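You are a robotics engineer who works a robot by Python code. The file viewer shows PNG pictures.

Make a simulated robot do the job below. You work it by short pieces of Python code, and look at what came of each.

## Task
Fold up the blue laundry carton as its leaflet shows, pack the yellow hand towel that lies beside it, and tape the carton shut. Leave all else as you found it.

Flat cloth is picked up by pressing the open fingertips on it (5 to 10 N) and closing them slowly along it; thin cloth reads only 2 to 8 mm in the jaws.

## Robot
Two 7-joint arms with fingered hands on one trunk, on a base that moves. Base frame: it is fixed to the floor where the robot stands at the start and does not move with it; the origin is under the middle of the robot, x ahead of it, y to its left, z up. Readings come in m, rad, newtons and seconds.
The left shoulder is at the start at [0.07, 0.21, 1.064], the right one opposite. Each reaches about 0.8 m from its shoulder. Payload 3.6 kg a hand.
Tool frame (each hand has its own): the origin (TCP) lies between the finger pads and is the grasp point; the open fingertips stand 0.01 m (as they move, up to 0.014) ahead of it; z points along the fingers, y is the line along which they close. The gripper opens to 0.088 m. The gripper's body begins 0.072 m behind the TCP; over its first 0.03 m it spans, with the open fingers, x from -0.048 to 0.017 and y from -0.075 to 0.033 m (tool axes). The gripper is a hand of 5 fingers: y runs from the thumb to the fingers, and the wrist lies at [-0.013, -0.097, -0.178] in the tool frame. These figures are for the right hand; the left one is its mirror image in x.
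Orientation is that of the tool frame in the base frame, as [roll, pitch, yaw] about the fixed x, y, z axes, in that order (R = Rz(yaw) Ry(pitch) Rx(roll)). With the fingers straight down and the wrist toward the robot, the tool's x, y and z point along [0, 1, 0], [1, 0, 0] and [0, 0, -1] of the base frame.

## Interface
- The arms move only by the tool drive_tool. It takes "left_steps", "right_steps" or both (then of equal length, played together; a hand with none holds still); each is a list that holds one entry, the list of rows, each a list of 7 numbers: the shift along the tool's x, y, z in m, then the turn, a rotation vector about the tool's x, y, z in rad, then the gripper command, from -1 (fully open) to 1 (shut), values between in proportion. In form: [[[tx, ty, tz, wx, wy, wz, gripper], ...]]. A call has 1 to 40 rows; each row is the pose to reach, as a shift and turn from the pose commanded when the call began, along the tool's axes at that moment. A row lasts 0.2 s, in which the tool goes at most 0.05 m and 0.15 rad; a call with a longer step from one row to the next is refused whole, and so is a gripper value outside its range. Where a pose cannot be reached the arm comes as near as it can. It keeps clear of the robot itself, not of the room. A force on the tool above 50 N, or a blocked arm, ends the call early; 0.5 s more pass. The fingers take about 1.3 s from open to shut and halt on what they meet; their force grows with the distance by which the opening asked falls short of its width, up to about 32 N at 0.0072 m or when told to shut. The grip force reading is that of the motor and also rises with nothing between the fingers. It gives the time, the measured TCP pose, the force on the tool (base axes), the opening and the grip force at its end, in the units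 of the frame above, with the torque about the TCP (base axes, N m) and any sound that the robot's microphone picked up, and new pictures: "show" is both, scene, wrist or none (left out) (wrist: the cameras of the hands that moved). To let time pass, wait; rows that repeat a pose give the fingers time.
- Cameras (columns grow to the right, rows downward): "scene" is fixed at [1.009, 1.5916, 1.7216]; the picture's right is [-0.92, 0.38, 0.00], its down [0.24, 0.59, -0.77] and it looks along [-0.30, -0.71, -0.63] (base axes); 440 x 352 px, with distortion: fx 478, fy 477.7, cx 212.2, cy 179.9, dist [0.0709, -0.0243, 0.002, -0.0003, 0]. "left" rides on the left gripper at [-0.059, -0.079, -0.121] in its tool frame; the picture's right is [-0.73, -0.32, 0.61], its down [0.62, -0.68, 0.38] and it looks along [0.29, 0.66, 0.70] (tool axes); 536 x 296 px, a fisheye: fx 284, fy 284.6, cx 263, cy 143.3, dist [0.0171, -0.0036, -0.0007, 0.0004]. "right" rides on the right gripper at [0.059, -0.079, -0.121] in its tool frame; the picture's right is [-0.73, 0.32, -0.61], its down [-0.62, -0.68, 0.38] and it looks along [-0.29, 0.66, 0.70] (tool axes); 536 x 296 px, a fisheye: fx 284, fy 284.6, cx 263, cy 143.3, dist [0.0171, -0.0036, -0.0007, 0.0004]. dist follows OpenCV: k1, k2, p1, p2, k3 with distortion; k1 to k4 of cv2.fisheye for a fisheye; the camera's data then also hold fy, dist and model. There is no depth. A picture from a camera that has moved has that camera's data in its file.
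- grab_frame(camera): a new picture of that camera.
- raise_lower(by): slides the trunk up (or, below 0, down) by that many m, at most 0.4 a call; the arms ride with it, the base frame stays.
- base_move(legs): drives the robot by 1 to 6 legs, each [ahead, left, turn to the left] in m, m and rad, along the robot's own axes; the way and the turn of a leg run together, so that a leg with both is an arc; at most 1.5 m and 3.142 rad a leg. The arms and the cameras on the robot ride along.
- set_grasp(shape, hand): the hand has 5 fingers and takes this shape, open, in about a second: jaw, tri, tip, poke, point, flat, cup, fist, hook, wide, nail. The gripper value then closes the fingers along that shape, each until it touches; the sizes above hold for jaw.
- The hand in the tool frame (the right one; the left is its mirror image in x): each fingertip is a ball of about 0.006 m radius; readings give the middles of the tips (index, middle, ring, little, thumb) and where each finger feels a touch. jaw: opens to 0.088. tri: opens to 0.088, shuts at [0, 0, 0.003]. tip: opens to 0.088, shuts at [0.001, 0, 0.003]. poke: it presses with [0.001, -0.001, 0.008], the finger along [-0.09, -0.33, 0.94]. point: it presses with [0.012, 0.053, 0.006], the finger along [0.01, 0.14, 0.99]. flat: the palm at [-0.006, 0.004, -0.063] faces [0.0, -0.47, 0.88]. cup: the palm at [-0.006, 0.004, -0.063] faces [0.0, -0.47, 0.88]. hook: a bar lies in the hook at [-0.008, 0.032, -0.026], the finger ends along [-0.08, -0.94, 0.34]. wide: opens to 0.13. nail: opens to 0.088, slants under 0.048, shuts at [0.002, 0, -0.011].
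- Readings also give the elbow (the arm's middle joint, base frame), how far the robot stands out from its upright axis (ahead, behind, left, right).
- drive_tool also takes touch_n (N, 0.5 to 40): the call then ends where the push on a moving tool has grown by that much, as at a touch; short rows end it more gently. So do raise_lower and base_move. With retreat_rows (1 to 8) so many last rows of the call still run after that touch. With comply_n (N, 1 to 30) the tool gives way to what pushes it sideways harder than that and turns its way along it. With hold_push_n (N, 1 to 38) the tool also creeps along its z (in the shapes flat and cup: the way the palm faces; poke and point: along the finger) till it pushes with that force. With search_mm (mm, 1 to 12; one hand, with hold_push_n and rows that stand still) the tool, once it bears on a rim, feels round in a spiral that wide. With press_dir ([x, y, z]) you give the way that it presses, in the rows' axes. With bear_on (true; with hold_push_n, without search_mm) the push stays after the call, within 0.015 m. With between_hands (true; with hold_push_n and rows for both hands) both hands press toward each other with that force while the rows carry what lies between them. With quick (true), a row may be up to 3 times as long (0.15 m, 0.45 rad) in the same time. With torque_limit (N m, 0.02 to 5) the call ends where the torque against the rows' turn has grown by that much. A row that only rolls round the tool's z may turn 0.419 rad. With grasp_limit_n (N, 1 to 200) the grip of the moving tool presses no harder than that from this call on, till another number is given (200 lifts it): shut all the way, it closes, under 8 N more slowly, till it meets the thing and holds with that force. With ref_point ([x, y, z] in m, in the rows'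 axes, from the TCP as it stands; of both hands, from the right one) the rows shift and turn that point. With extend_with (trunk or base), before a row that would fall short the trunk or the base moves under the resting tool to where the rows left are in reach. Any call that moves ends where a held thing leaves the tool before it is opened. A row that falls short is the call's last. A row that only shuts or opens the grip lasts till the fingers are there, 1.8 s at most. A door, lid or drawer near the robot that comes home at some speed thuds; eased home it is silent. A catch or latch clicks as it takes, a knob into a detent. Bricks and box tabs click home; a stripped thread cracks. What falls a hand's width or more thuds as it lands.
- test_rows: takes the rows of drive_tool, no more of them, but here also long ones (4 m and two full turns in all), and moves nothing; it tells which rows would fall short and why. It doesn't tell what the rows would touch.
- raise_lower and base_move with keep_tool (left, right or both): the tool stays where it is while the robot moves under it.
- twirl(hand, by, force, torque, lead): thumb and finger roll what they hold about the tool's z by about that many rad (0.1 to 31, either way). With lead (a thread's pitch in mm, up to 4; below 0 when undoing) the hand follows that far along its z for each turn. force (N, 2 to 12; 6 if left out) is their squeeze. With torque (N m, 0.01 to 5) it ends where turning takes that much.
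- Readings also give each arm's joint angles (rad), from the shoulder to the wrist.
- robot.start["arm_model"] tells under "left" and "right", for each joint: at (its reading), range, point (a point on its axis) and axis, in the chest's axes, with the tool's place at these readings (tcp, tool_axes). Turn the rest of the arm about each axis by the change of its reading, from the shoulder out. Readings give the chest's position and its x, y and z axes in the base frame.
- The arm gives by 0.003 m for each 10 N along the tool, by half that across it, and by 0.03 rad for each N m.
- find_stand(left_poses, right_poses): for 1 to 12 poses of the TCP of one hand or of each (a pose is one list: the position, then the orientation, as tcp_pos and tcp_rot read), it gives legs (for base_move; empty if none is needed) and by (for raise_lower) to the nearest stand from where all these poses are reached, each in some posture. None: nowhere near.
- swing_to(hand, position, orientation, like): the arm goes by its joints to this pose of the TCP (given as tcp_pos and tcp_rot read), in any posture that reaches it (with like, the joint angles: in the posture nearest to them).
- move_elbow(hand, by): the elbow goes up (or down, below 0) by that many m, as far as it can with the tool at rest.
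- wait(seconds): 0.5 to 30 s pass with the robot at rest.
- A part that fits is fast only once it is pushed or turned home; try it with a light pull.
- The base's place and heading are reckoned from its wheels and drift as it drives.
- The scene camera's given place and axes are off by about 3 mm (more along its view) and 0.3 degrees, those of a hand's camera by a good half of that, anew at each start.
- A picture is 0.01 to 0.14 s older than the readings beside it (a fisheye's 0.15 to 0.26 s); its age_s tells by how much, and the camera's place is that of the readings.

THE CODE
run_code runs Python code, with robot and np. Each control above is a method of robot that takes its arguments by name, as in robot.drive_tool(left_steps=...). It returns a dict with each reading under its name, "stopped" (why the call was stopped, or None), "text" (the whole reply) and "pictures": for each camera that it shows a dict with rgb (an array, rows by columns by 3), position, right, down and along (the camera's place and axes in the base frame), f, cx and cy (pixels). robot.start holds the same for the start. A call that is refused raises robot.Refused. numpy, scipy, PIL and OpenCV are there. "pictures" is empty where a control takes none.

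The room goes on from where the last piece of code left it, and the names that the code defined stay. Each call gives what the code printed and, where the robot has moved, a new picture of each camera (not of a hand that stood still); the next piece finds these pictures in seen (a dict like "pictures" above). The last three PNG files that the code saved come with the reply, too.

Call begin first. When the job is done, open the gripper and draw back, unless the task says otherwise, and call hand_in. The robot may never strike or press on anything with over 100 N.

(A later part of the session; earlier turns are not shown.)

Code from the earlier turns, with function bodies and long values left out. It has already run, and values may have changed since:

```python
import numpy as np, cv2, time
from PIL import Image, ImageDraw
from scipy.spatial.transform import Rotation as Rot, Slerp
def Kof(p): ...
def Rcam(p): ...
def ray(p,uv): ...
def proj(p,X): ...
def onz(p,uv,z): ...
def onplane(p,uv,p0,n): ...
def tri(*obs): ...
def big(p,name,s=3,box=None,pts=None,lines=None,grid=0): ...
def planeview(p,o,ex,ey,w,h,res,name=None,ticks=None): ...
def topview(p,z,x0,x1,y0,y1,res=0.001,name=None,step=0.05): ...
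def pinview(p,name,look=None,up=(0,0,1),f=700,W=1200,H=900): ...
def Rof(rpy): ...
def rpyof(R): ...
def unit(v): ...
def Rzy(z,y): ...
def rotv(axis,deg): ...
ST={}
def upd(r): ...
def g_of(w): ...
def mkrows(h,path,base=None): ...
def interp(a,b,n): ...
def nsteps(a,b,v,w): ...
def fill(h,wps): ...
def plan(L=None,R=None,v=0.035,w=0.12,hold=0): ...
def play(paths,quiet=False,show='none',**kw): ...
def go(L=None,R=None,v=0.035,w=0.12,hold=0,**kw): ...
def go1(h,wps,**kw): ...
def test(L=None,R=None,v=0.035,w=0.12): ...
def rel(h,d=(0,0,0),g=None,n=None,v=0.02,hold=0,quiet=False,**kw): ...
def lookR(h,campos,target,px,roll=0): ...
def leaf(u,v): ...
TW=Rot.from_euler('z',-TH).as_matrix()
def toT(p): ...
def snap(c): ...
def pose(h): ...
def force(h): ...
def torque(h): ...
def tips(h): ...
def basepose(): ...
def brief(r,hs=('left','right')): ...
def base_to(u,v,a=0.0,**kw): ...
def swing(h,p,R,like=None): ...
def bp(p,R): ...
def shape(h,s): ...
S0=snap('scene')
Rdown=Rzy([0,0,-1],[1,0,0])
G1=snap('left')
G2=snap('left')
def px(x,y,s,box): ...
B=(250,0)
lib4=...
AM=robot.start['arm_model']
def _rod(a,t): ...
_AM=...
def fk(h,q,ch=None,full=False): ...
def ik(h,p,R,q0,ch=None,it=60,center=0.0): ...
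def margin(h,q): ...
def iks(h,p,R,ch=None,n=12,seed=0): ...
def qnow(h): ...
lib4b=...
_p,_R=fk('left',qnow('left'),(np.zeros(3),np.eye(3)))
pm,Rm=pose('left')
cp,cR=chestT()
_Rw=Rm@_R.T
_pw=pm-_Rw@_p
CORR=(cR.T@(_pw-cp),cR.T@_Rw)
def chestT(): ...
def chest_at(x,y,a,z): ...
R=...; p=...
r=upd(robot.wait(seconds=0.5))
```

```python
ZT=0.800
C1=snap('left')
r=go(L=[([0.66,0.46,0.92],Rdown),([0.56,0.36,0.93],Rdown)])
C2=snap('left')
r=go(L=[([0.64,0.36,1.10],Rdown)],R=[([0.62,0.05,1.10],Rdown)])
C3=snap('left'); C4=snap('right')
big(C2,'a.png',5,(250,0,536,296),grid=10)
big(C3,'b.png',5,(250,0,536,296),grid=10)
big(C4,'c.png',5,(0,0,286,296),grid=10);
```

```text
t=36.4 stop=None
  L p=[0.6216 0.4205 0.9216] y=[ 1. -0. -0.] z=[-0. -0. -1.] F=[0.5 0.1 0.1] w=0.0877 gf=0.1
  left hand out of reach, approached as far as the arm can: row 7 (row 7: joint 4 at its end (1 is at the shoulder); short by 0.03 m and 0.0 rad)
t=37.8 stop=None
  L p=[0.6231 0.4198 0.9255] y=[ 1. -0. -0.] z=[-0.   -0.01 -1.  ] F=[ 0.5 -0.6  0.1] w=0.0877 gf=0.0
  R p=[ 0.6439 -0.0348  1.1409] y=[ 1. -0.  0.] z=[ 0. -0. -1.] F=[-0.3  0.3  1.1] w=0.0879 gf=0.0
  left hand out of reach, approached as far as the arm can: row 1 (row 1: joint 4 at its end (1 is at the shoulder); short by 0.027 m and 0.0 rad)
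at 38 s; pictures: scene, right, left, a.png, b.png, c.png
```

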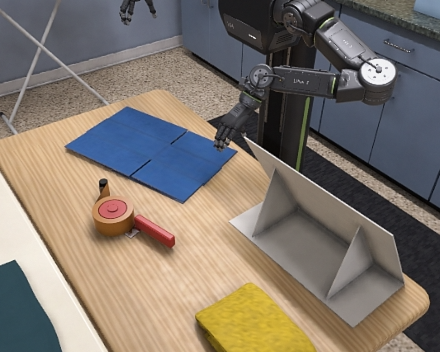

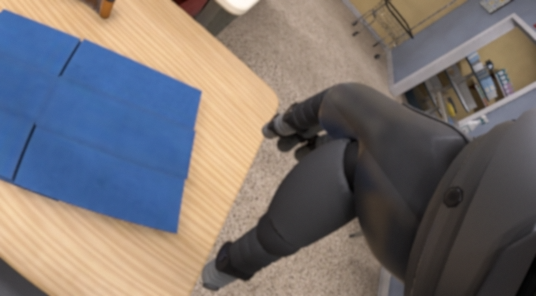

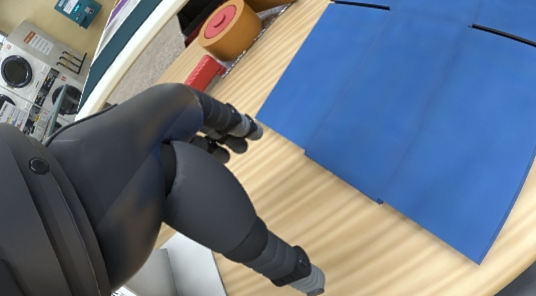

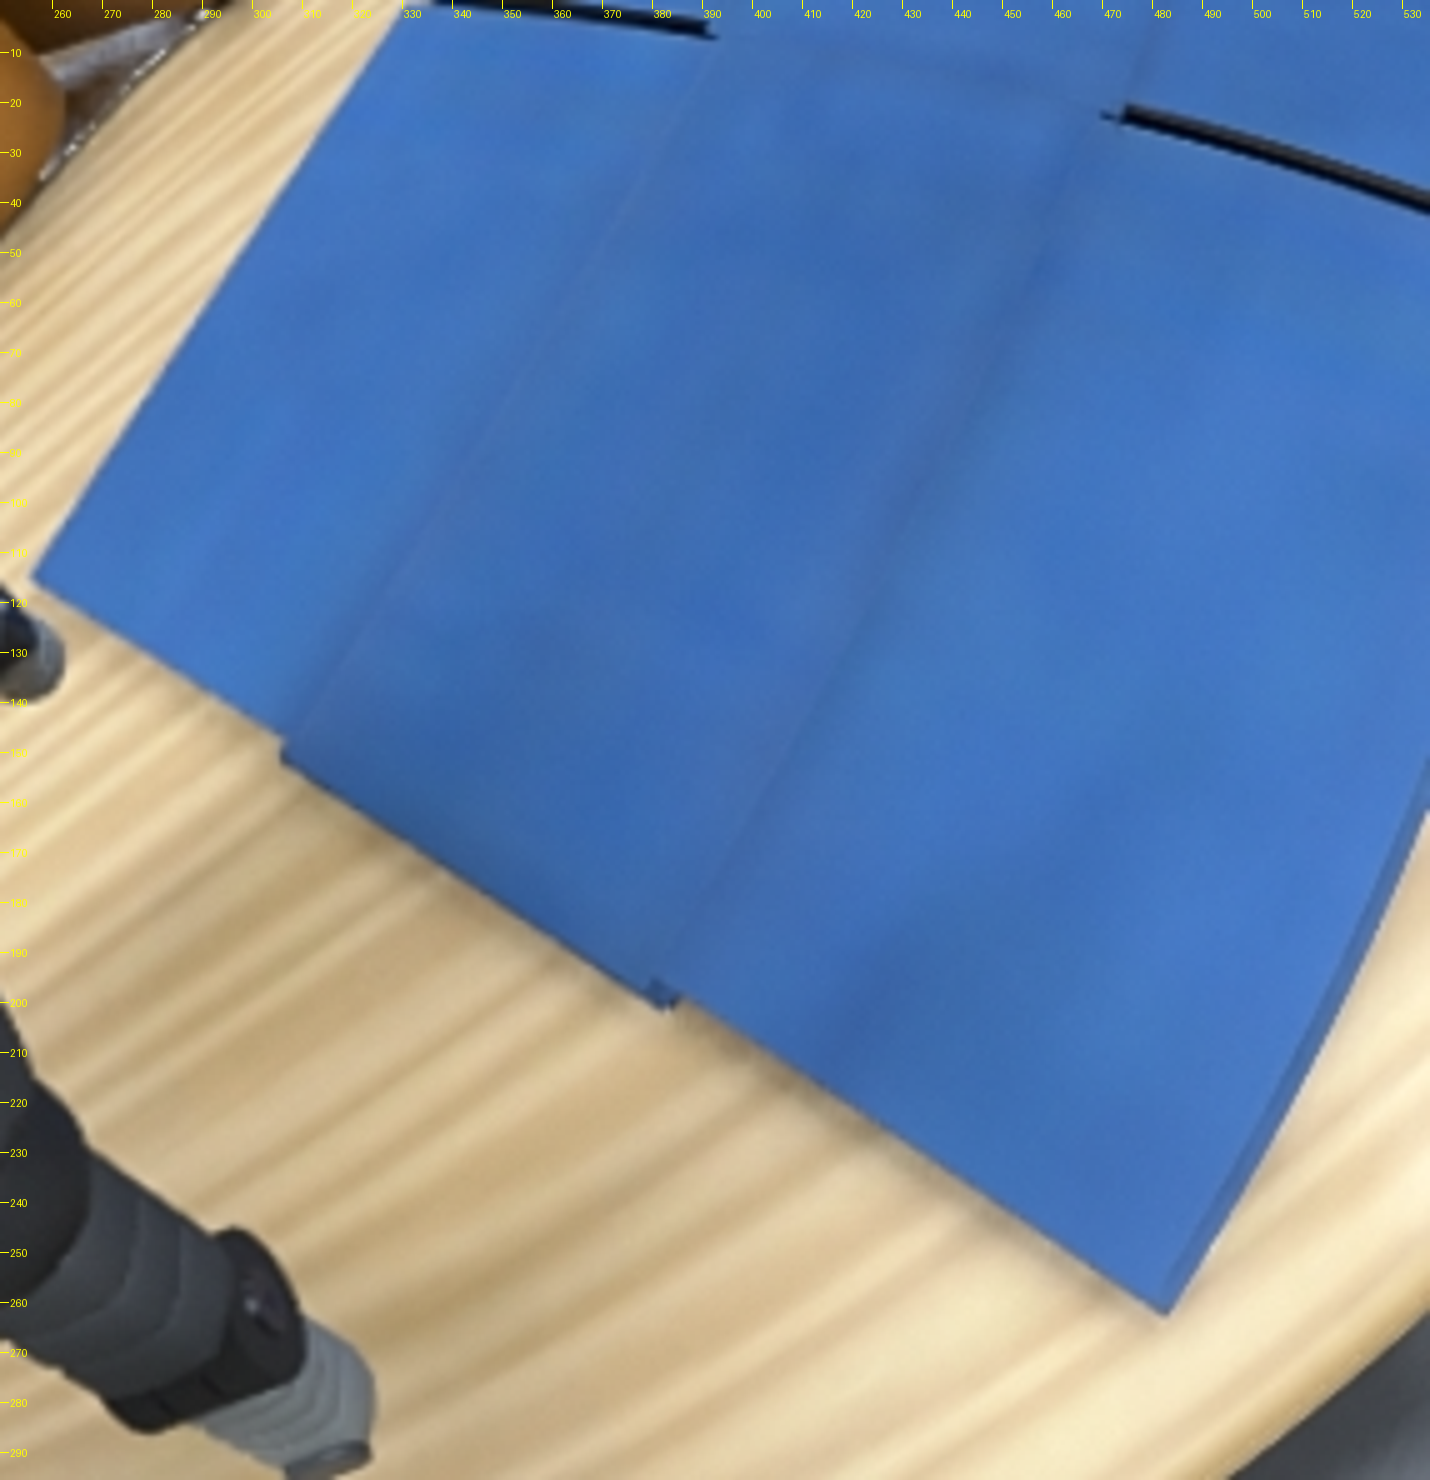

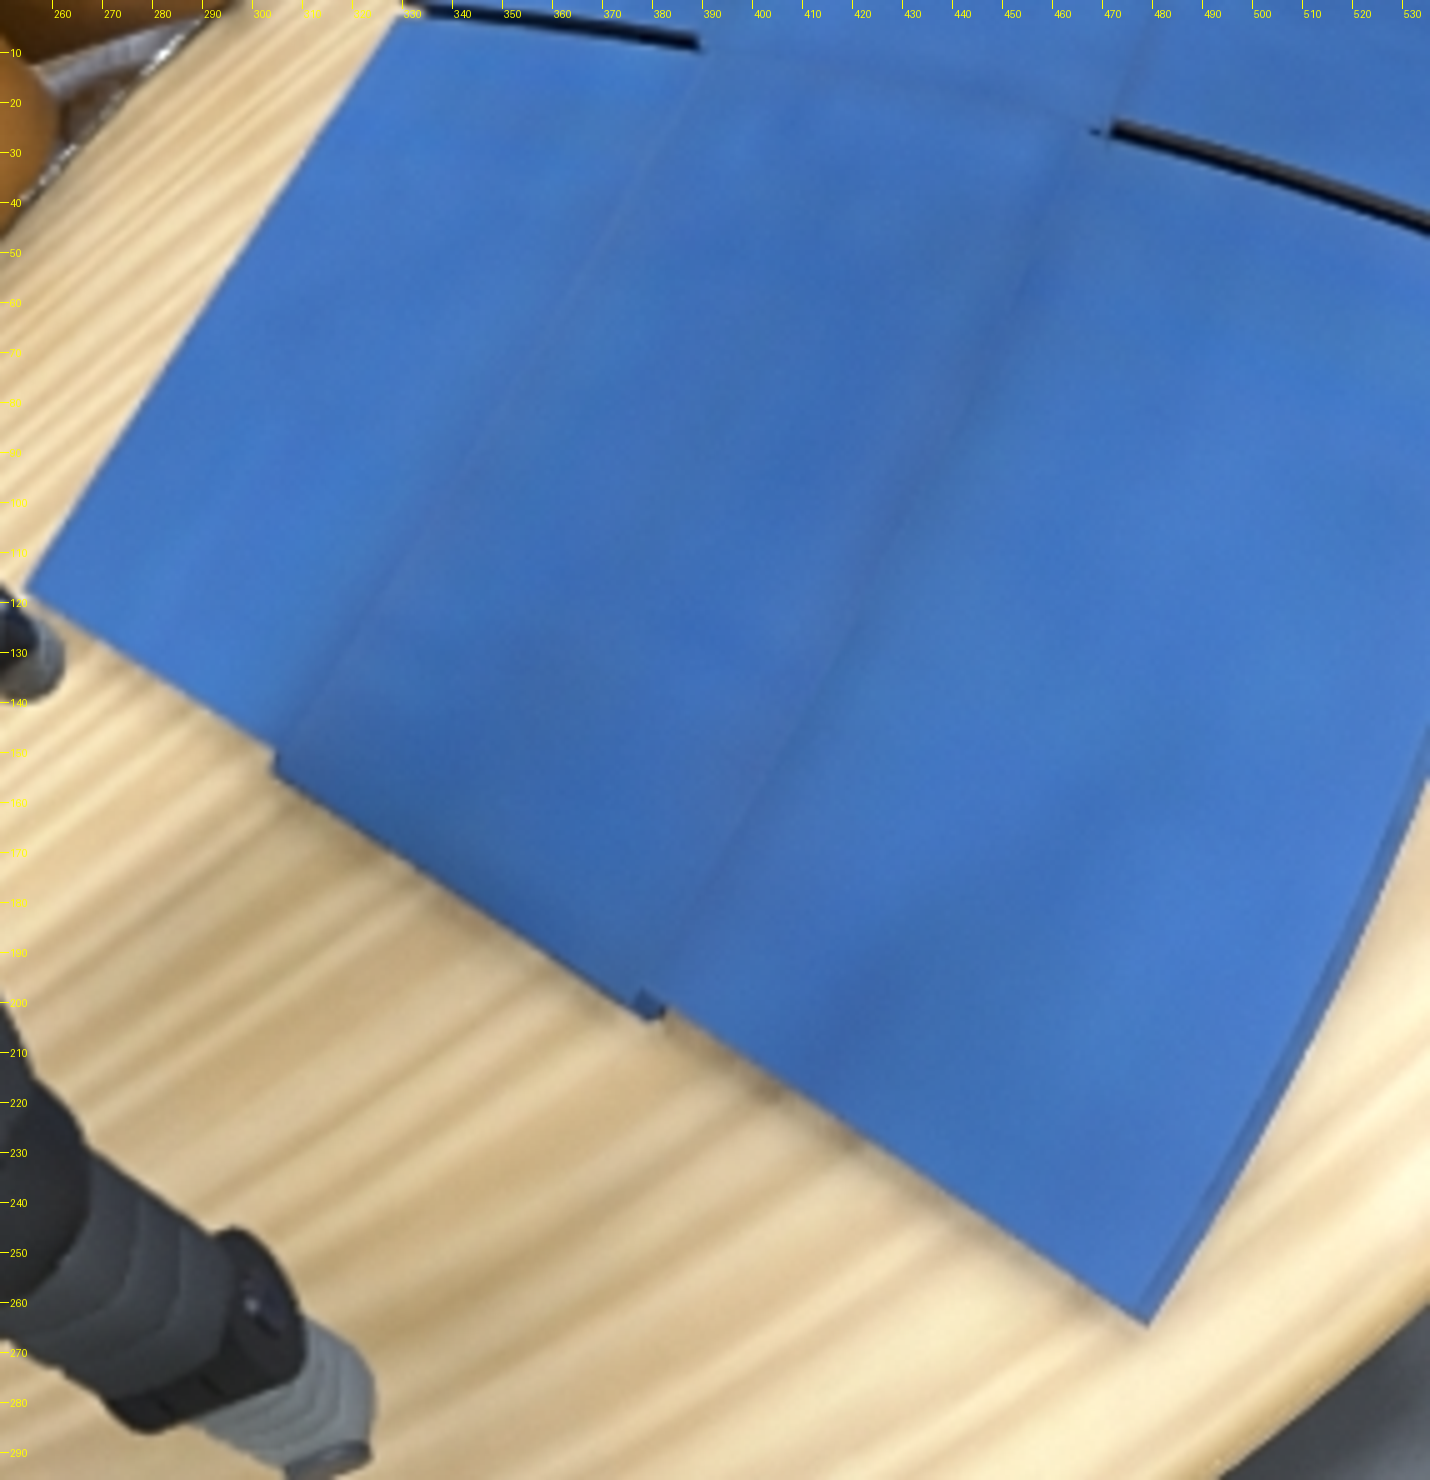

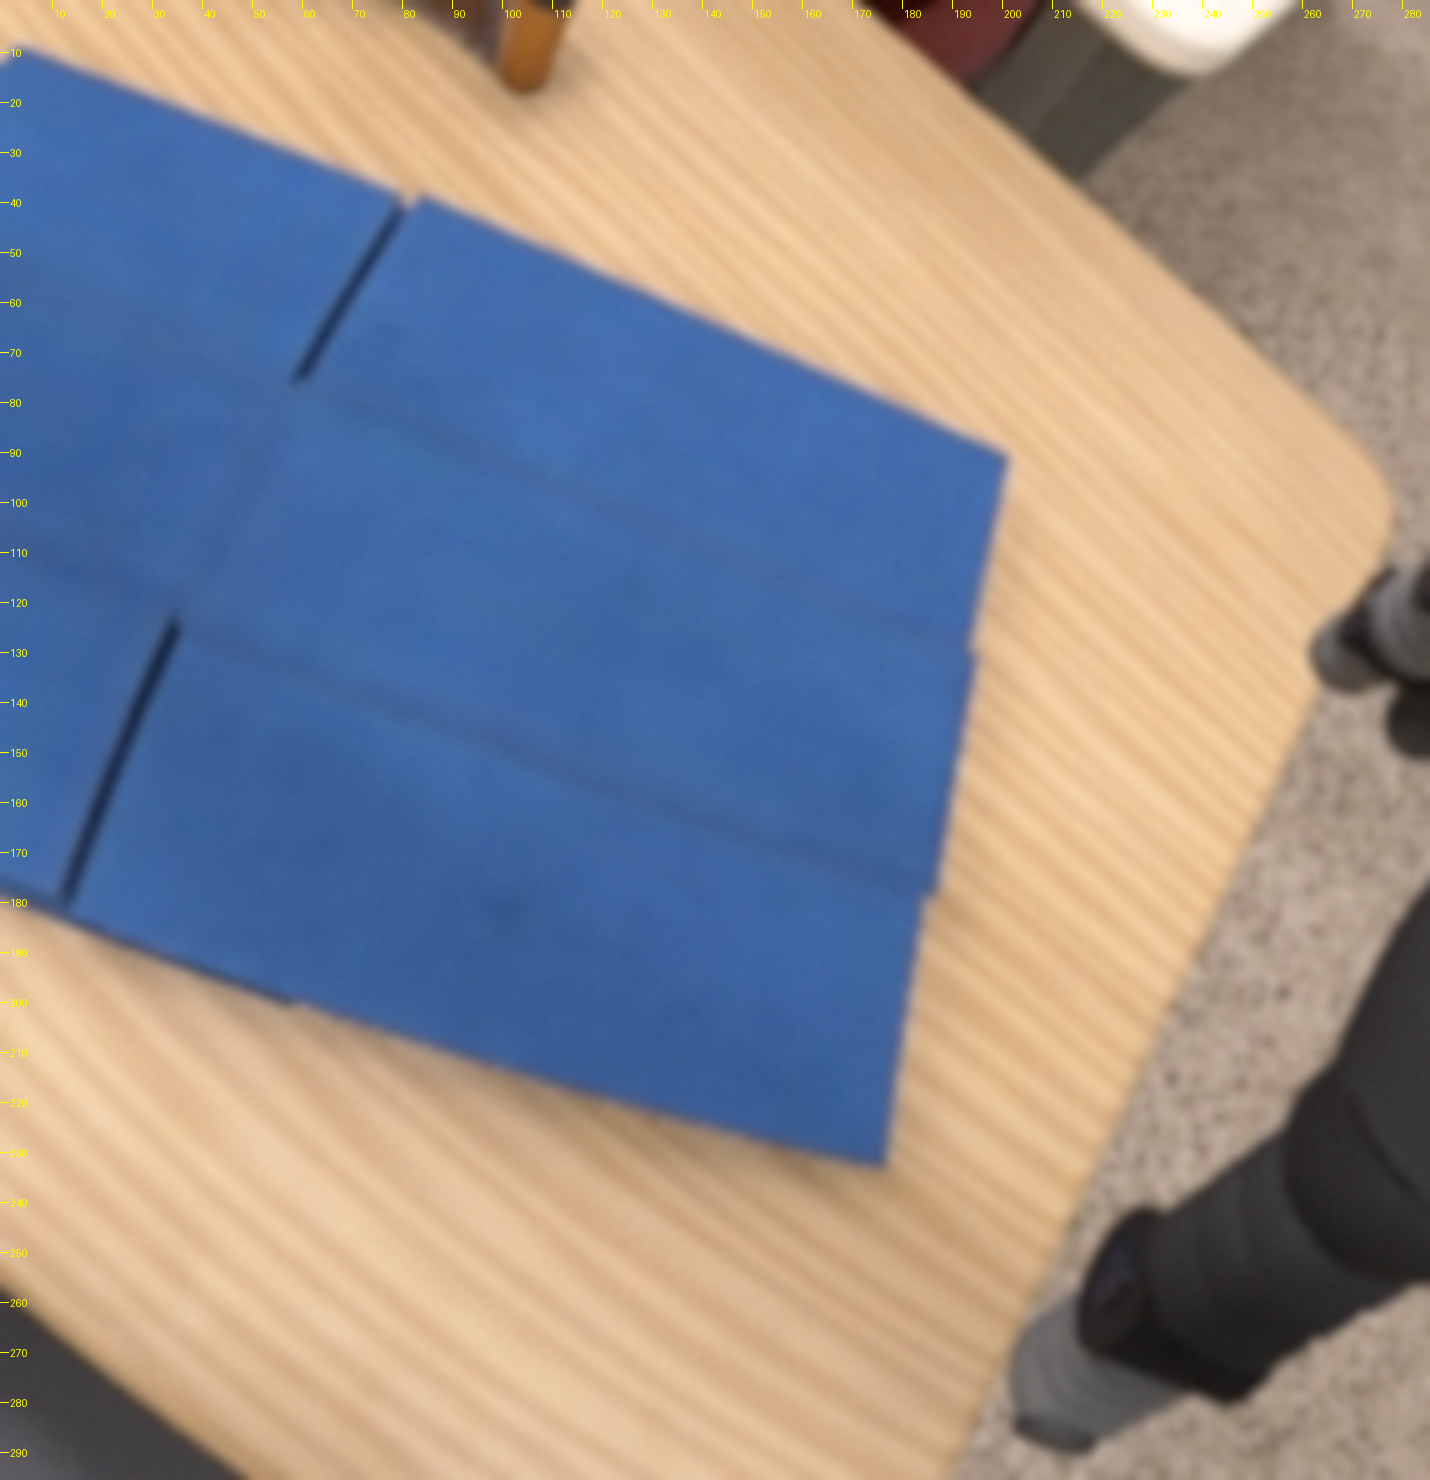

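```python
r=go(L=[([0.68,0.42,0.95],Rdown),([0.70,0.42,1.12],Rdown)])
r=base_to(0.10,0.15)
C5=snap('left'); C6=snap('right')
p,R=lookR('right',np.array([0.44,-0.02,0.90]),np.array([0.70,0.08,0.81]),(140,130),-20); print(p,R.T)
r=test(R=[(p,R)])
big(C5,'b.png',5,(250,0,536,296),grid=10)
big(C6,'c.png',5,(0,0,286,296),grid=10);
```

```text
t=40.1 stop=None
  L p=[0.7013 0.4177 1.1208] y=[ 1. -0.  0.] z=[ 0.  0. -1.] F=[ 0.4 -0.4  0.1] w=0.0877 gf=0.0
t=41.9 stop=None
  L p=[0.55   0.4232 1.1225] y=[1.   0.   0.01] z=[ 0.01  0.01 -1.  ] F=[ 0.4 -0.7 -0.1] w=0.0877 gf=0.2
  R p=[ 0.4947 -0.0325  1.1425] y=[ 1.   -0.    0.01] z=[ 0.01 -0.   -1.  ] F=[-0.4  0.4  0.9] w=0.0879 gf=0.1
base [ 0.1043  0.1474 -0.007 ]
[ 0.5849 -0.0373  0.8446] [[-0.1882  0.9418  0.2784]
 [ 0.7803 -0.0287  0.6247]
 [ 0.5964  0.3348 -0.7296]]
9 rows: right hand would fall short: row 1, 2, 3, 4, 5, 6, 7, 8, 9 (row 1: joint 4 at its end (1 is at the shoulder); short by 0.012 m and 0.035 rad; another posture of the arm reaches the last pose; with extend_with the robot looks for a place from which the rows are in reach)
right fingertips at the last pose, as now bent (base frame): [[0.617, 0.106, 0.872], [0.624, 0.094, 0.868], [0.628, 0.081, 0.867], [0.623, 0.062, 0.874], [0.543, 0.086, 0.81]]
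at 42 s; pictures: scene, right, left, b.png, c.png
```

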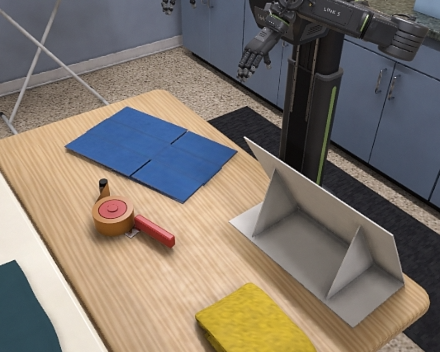

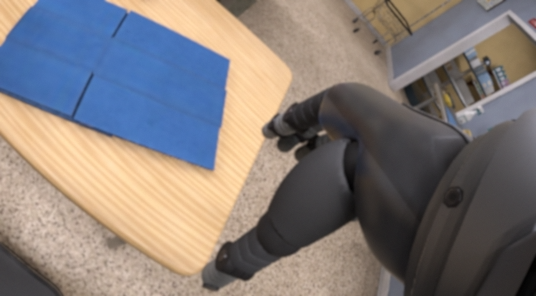

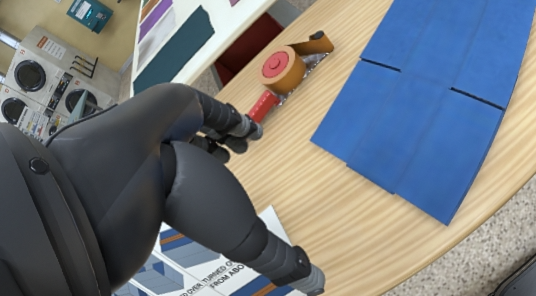

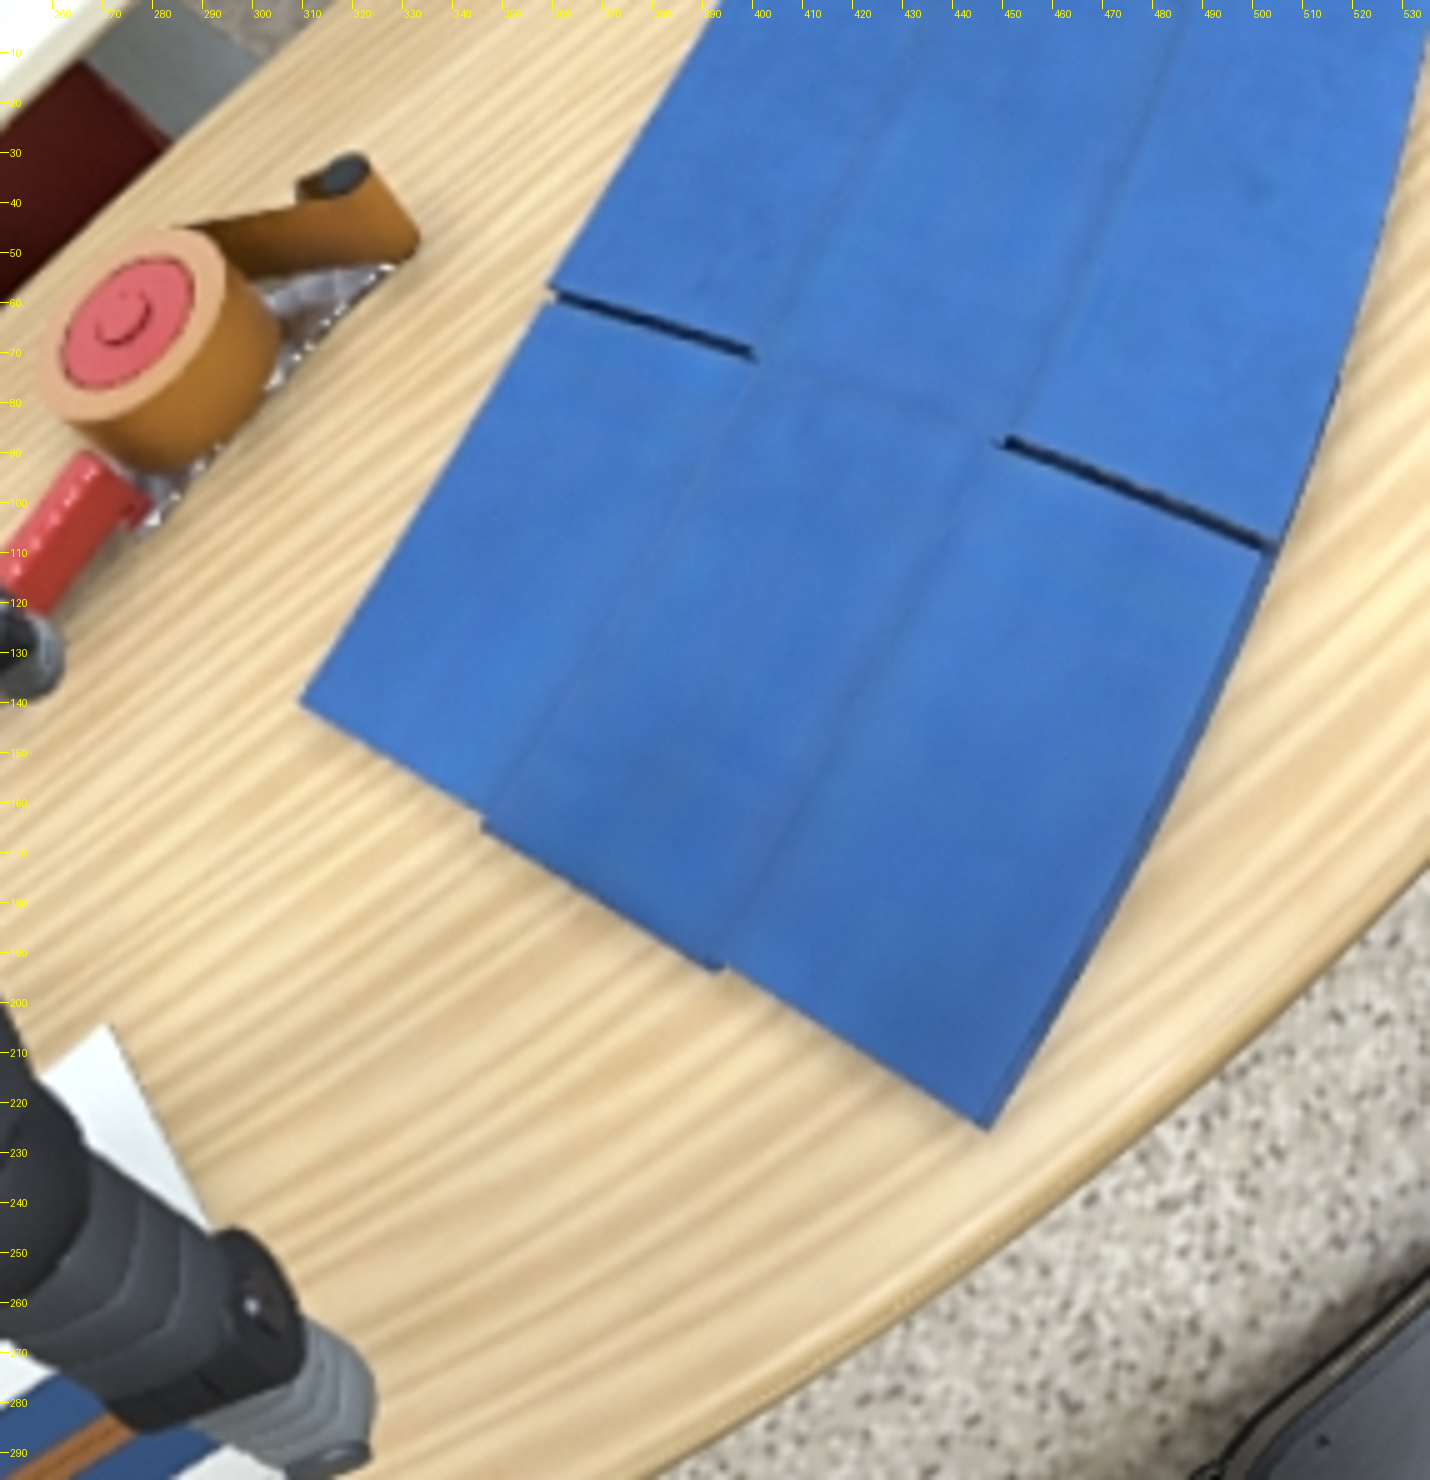

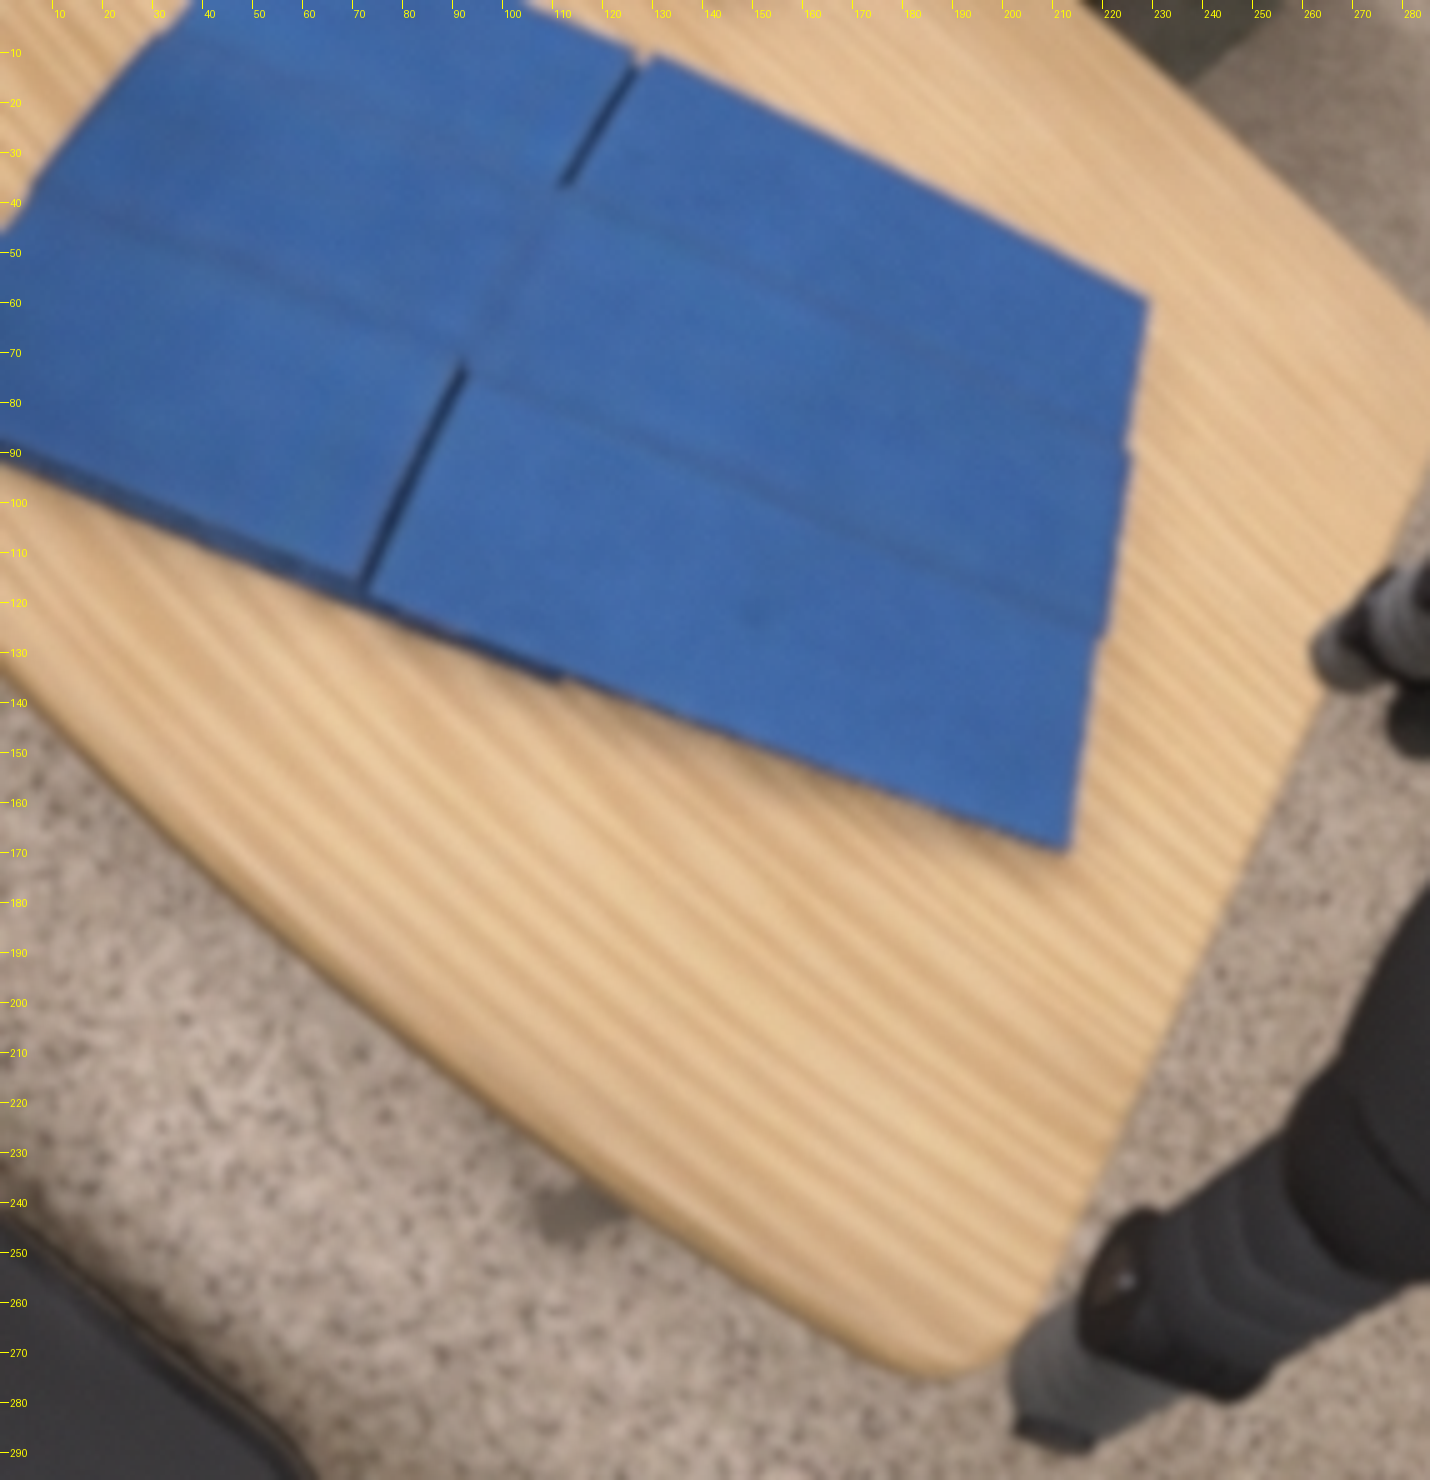

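```python
sB=(50,90)
s_=lambda x,y:(S0,px(x,y,6,sB)); c4=lambda x,y:(C4,px(x,y,5,(0,0))); c6=lambda x,y:(C6,px(x,y,5,(0,0))); c5=lambda x,y:(C5,px(x,y,5,(250,0))); c2=lambda x,y:(C2,px(x,y,5,(250,0)))
K={}
for nm,o in dict(NR=[s_(462,98),c4(886,1166),c6(1070,853)],FR=[s_(90,340),c4(1009,456),c6(1150,298)],FL=[s_(797,675),c5(299,701),c2(30,577)],NL=[s_(1126,369),c5(978,1122),c2(1155,1305)],
   sNi=[s_(725,324),c4(175,622),c6(463,368),c5(1003,442),c2(1122,113)],sNo=[s_(824,240),c4(65,905),c6(364,592),c5(1270,548)],sFi=[s_(605,419),c4(300,381),c6(564,186),c5(755,355),c2(712,30)],sFo=[s_(482,517),c4(410,195),c6(645,52),c5(548,293)],
   wRn=[c4(938,897),c6(1108,637),s_(340,173)],wRf=[c4(977,655),c6(1133,452),s_(218,249)],wLf=[c5(481,826),c2(280,760),s_(921,573)],wLn=[c5(718,972),c2(665,1008),s_(1031,467)]).items():
    X,e=tri(*o); K[nm]=X; print(nm,X,e)
d=lambda a,b:np.linalg.norm(K[a]-K[b])
print(d('NR','FR'),d('NL','FL'),d('sNo','sFo'),d('sNi','sFi'),d('NL','NR'),d('FL','FR'),d('wLn','sNi'),d('wRn','sNi'),d('wLf','sFi'),d('wRf','sFi'))
```

```text
NR [ 0.7068 -0.0934  0.82  ] [1.5, 1.7, 2.5]
FR [0.9876 0.0164 0.8187] [1.5, 1.0, 0.9]
FL [0.8157 0.4529 0.8058] [1.9, 1.8, 1.7]
NL [0.5364 0.3453 0.8073] [1.1, 1.4, 2.1]
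sNi [0.6981 0.1986 0.8162] [1.9, 1.7, 1.9, 1.1, 3.1]
sNo [0.6084 0.1617 0.8173] [2.0, 2.3, 2.8, 2.5]
sFi [0.794  0.2349 0.8152] [2.0, 0.7, 1.6, 1.0, 2.6]
sFo [0.8858 0.2713 0.8161] [1.9, 0.2, 1.6, 0.9]
wRn [ 0.8028 -0.062   0.8172] [1.2, 1.7, 1.6]
wRf [ 0.8953 -0.0239  0.8196] [1.3, 1.5, 1.8]
wLf [0.7221 0.4213 0.8026] [1.7, 2.6, 1.9]
wLn [0.6263 0.3834 0.8034] [2.0, 2.6, 1.7]
0.3014947167909214 0.2993345917251937 0.2982445003687817 0.1025691473610628 0.47073838775807236 0.4693242681872345 0.19871235469861392 0.28084782101709377 0.2001613891626141 0.27794013555336516
at 42 s; pictures: none, as the robot has not moved
```

```python
r=go(L=[([0.62,0.36,1.12],Rdown)],R=[([0.60,-0.06,1.12],Rdown)])
SH={}
for s_ in ['flat','cup','hook','point','poke','fist','wide','jaw']:
    r=shape('left',s_); SH[s_]=np.array(r['left_fingertips']); print(s_,r['left_width'],SH[s_].tolist())
pL=pose('left')[0]
for roll in (-40,-70,-100):
    p,R=lookR('right',np.array([0.50,0.10,1.20]),pL+[-0.03,0,0.07],(130,130),roll); print(roll,p,R.T,iks('right',p,R,n=5))
```

```text
t=44.0 stop=None
  L p=[0.6254 0.3599 1.1164] y=[ 1. -0.  0.] z=[ 0.    0.01 -1.  ] F=[0.5 0.4 0.8] w=0.0877 gf=0.1
  R p=[ 0.6019 -0.0605  1.1173] y=[1. 0. 0.] z=[ 0. -0. -1.] F=[-0.3  0.9  0.1] w=0.0879 gf=0.1
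flat 0.0 [[-0.0103, 0.0802, -0.0197], [0.0086, 0.0852, -0.0126], [0.0268, 0.078, -0.0157], [0.0453, 0.0623, -0.027], [-0.0414, 0.0418, -0.037]]
cup 0.0593 [[-0.0162, 0.0812, -0.0209], [0.0076, 0.0924, -0.0195], [0.0309, 0.0836, -0.023], [0.0534, 0.0633, -0.0305], [-0.0432, 0.0362, -0.031]]
hook 0.0401 [[-0.007, 0.0277, -0.0135], [0.0086, 0.033, -0.0078], [0.0236, 0.0296, -0.0111], [0.0405, 0.0216, -0.0243], [-0.0421, 0.0407, -0.037]]
point 0.0001 [[-0.012, 0.0563, -0.0026], [0.0083, -0.0072, -0.0425], [0.0204, -0.0088, -0.0491], [0.0306, -0.0091, -0.049], [-0.0161, 0.0272, -0.0228]]
poke 0.0001 [[-0.0014, 0.0051, 0.0043], [0.0072, -0.0026, -0.0354], [0.0214, -0.0058, -0.0418], [0.0336, -0.0067, -0.0472], [-0.0096, 0.0012, -0.0324]]
fist 0.0001 [[-0.0055, -0.0044, -0.0463], [0.0067, -0.0056, -0.0452], [0.0204, -0.0088, -0.0461], [0.031, -0.0094, -0.0504], [-0.0174, 0.0173, -0.0169]]
wide 0.1078 [[-0.0055, 0.0672, -0.0101], [0.0086, 0.0688, -0.0105], [0.0248, 0.0614, -0.0088], [0.0391, 0.0569, -0.0232], [-0.0021, -0.0682, -0.0095]]
jaw 0.0877 [[-0.0047, 0.05, 0.0016], [0.0096, 0.051, 0.0021], [0.0231, 0.0552, -0.0022], [0.0373, 0.0525, -0.0191], [-0.0024, -0.0512, 0.001]]
-40 [0.6154 0.2048 1.2075] [[-0.9014  0.4318 -0.0323]
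 [ 0.1969  0.4752  0.8576]
 [ 0.3856  0.7666 -0.5134]] [array([ 1.8667,  0.7637, -1.8604,  2.0908,  2.2046,  0.3274, -0.5338]), array([ 1.2604,  0.7346, -1.1554,  2.0909, -2.4385,  0.2346, -2.4603]), array([-1.1219,  2.4229,  1.1012,  2.0913, -1.0417, -0.4341,  2.7929])]
-70 [0.6002 0.2122 1.2417] [[-0.7717  0.3581 -0.5255]
 [-0.2215  0.6232  0.75  ]
 [ 0.5961  0.6952 -0.4016]] [array([ 1.9355,  0.761 , -1.8257,  2.13  ,  2.1407,  0.2907, -0.9234]), array([ 1.4626,  0.7557, -1.2868,  2.1304, -2.6001,  0.1656, -2.6713]), array([-0.9735,  2.4524,  1.0469,  2.1309, -1.1369, -0.4647,  2.4704])]
-100 [0.5708 0.2241 1.2628] [[-0.4264  0.2127 -0.8792]
 [-0.5371  0.7225  0.4353]
 [ 0.7278  0.6578 -0.1938]] [array([ 2.0568,  0.7372, -1.8707,  2.2088,  2.1486,  0.2991, -1.3689]), array([-0.8687,  2.4785,  1.0298,  2.2088, -1.1366, -0.4657,  2.0184]), array([ 1.6278,  0.7577, -1.3991,  2.2087, -2.7926,  0.1565, -2.8836])]
at 54 s; pictures: scene, right, left
```

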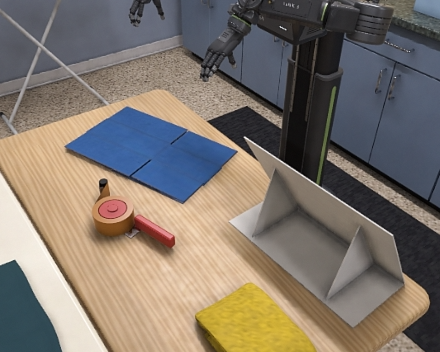

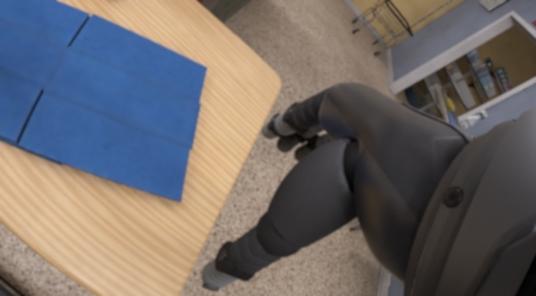

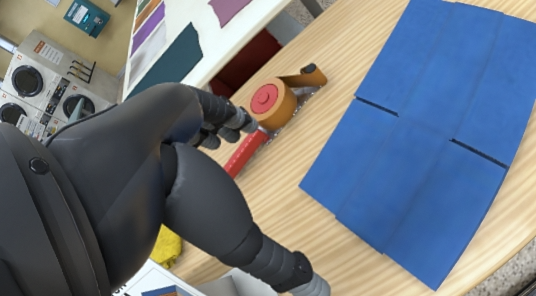

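```python
p,R=lookR('left',np.array([0.60,0.36,1.12]),np.array([0.64,0.02,1.09]),(390,140),40); print(p,R.T,iks('left',p,R,n=3))
r=test(L=[(p,R)],R=[([0.68,0.02,1.02],Rdown)])
```

```text
[0.6827 0.2277 1.1237] [[ 0.9848  0.1708  0.0323]
 [ 0.0648 -0.533   0.8436]
 [ 0.1613 -0.8287 -0.5359]] [array([ 1.4196,  0.8822, -1.5373,  1.5256,  0.1176,  0.7736,  1.3067]), array([-1.1219,  2.4714,  0.6421,  1.5259,  0.9698,  1.0377,  0.767 ])]
15 rows: every row is in reach
left fingertips at the last pose, as now bent (base frame): [[0.617, 0.344, 1.166], [0.63, 0.348, 1.166], [0.642, 0.356, 1.173], [0.649, 0.376, 1.18], [0.601, 0.397, 1.081]]
right fingertips at the last pose, as now bent (base frame): [[0.705, 0.187, 1.018], [0.709, 0.173, 1.017], [0.712, 0.16, 1.02], [0.713, 0.147, 1.036], [0.609, 0.16, 1.019]]
at 54 s; pictures: scene
```

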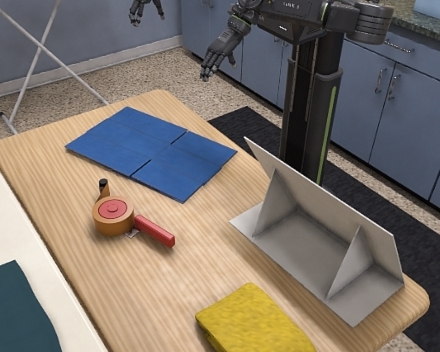

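```python
r=go(L=[(p,R)],R=[([0.68,0.02,1.02],Rdown)])
def prof():
    c=snap('left'); p,R=pose('right')
    im=Image.fromarray(planeview(c,p+R@[0,-0.16,-0.22],R[:,1],R[:,2],0.28,0.25,0.0006)); d=ImageDraw.Draw(im)
    for y in np.arange(-0.15,0.11,0.05):
        for z in np.arange(-0.2,0.01,0.05):
            u=(y+0.16)/0.0006; v=(z+0.22)/0.0006; k=8 if abs(y)+abs(z)<1e-6 else 3
            d.line([(u-k,v),(u+k,v)],fill=(255,0,0)); d.line([(u,v-k),(u,v+k)],fill=(255,0,0))
    return np.array(im)
ims=[prof()]
for g in (0.3,1):
    r=rel('right',g=g,hold=4,quiet=True); ims.append(prof()); print(g,r['right_width'],r['right_fingertips'])
r=shape('right','flat'); r=rel('right',g=-1,hold=3,quiet=True); ims.append(prof()); print(r['right_fingertips'])
r=shape('right','hook'); r=rel('right',g=-1,hold=3,quiet=True); ims.append(prof()); print(r['right_fingertips'])
r=rel('right',g=1,hold=5,quiet=True); ims.append(prof()); print(r['right_fingertips'])
Image.fromarray(np.vstack([np.hstack(ims[:3]),np.hstack(ims[3:])])).save('a.png')
```

```text
t=58.2 stop=None
  L p=[0.6808 0.2263 1.1247] y=[ 0.07 -0.53  0.85] z=[ 0.16 -0.83 -0.53] F=[ 0.4 -0.4  0.5] w=0.0823 gf=0.0
  R p=[0.6802 0.0194 1.0214] y=[ 1.  0. -0.] z=[-0.  0. -1.] F=[-0.5  0.6  0.6] w=0.0879 gf=0.1
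0.3 0.0303 [[0.005, 0.0211, 0.0026], [-0.0087, 0.0204, 0.0027], [-0.023, 0.0226, 0.0011], [-0.0358, 0.0249, -0.0102], [-0.0003, -0.0221, 0.0026]]
1 0.0 [[0.0049, -0.0004, 0.0028], [-0.0111, 0.0023, 0.0024], [-0.0226, 0.0023, 0.0015], [-0.0358, 0.0036, -0.0108], [-0.002, 0.0039, -0.001]]
[[0.01, 0.0812, -0.0209], [-0.0091, 0.0883, -0.0157], [-0.0273, 0.0812, -0.0197], [-0.0456, 0.0629, -0.0312], [0.0335, 0.0484, -0.0402]]
[[0.0068, 0.0276, -0.0126], [-0.0094, 0.0307, -0.0077], [-0.0242, 0.0264, -0.0122], [-0.0391, 0.0174, -0.0249], [0.0409, 0.0398, -0.0352]]
[[0.0075, 0.0004, -0.0549], [-0.0082, -0.0006, -0.0546], [-0.0233, -0.0026, -0.0548], [-0.037, -0.0006, -0.056], [0.0331, 0.0441, -0.0358]]
at 70 s; pictures: scene, right, left, a.png
```

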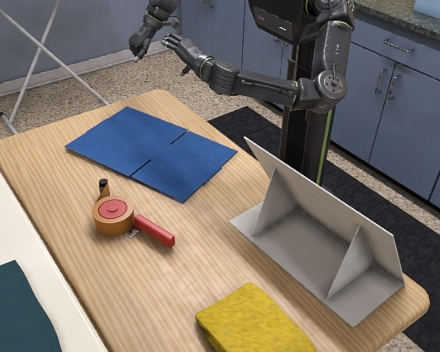

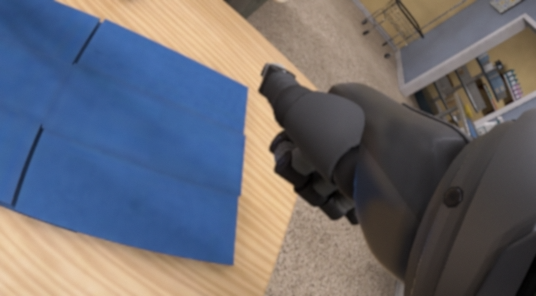

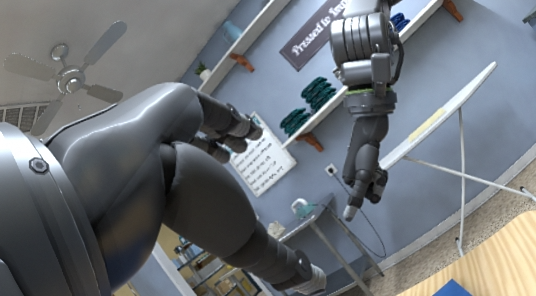

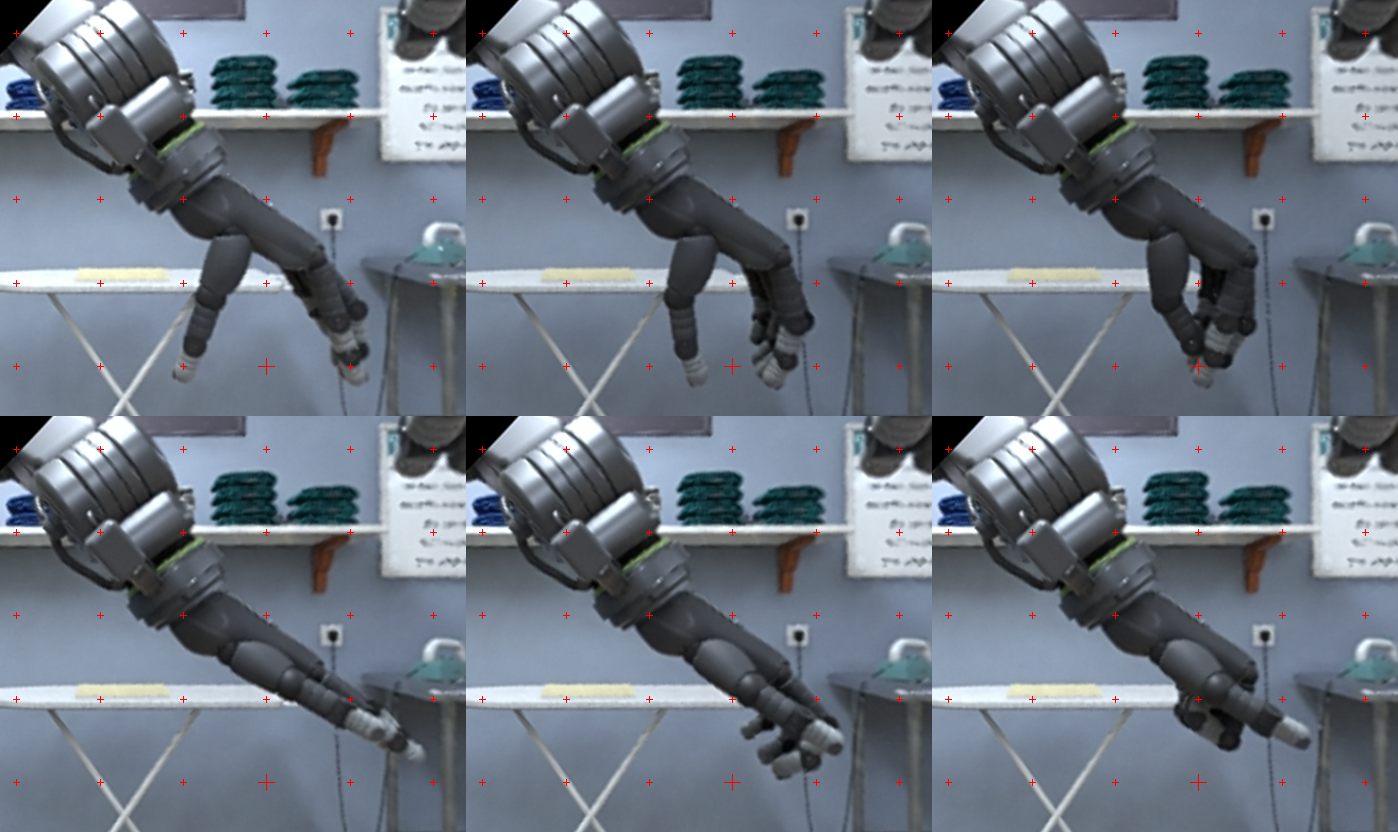

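```python
r=shape('right','jaw')
r=go(L=[([0.62,0.40,1.12],Rdown,-1)],R=[([0.64,-0.04,1.05],Rdown,-1)])
r=upd(robot.raise_lower(by=-0.08)); 
r=base_to(0.22,0.15)
print(chestT()[0])
e_=unit([0.363,-0.932,0]); a_=unit([0.932,0.363,0]); A0=np.array([0.674,0.402,0.80])
edge=A0+0.42*e_+0.15*a_; print(edge)
Rp=Rzy([0,0,-1],a_)
Rp=rotv(e_,15)@Rp; print(Rp.T)
tip=np.array([-0.009,0.05,0.003])
pp=edge+0.02*a_+[0,0,0.012]-Rp@tip; print(pp)
print(iks('right',pp,Rp,n=4))
r=test(R=[(pp+[0,0,0.08],Rp),(pp,Rp)])
```

```text
t=75.6 stop=None
  L p=[0.6174 0.4011 1.1192] y=[1. 0. 0.] z=[ 0. -0. -1.] F=[-0.7 -0.7  0. ] w=0.0823 gf=0.0
  R p=[ 0.6398 -0.0377  1.0488] y=[ 1.   -0.01  0.  ] z=[ 0.  0. -1.] F=[-0.5  0.1  0.3] w=0.0813 gf=0.1
t=79.1 stop=None
  L p=[0.7326 0.4052 1.04  ] y=[ 1.  0. -0.] z=[-0.  0. -1.] F=[-0.5  0.1 -0.3] w=0.0823 gf=0.0
  R p=[ 0.7546 -0.0351  0.9679] y=[ 1.   -0.01 -0.  ] z=[-0.  0. -1.] F=[0.2 0.1 0.1] w=0.0813 gf=0.2
base [0.2179 0.1549 0.002 ]
[0.2506 0.1595 1.1289]
[0.9662 0.0651 0.8   ]
[[-0.3629  0.9318 -0.    ]
 [ 0.9001  0.3506  0.2588]
 [ 0.2412  0.0939 -0.9659]]
[0.9358 0.0629 0.802 ]
[array([ 1.2661,  0.4206, -1.6144,  1.0711,  0.8336, -0.4649,  0.708 ]), array([ 1.3849,  0.4018, -1.8543,  1.0698, -2.2886,  0.3777, -2.2475])]
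10 rows: every row is in reach
right fingertips at the last pose, as now bent (base frame): [[0.934, 0.301, 0.812], [0.944, 0.291, 0.813], [0.951, 0.279, 0.816], [0.952, 0.264, 0.83], [0.858, 0.244, 0.789]]
at 80 s; pictures: scene, right, left
```

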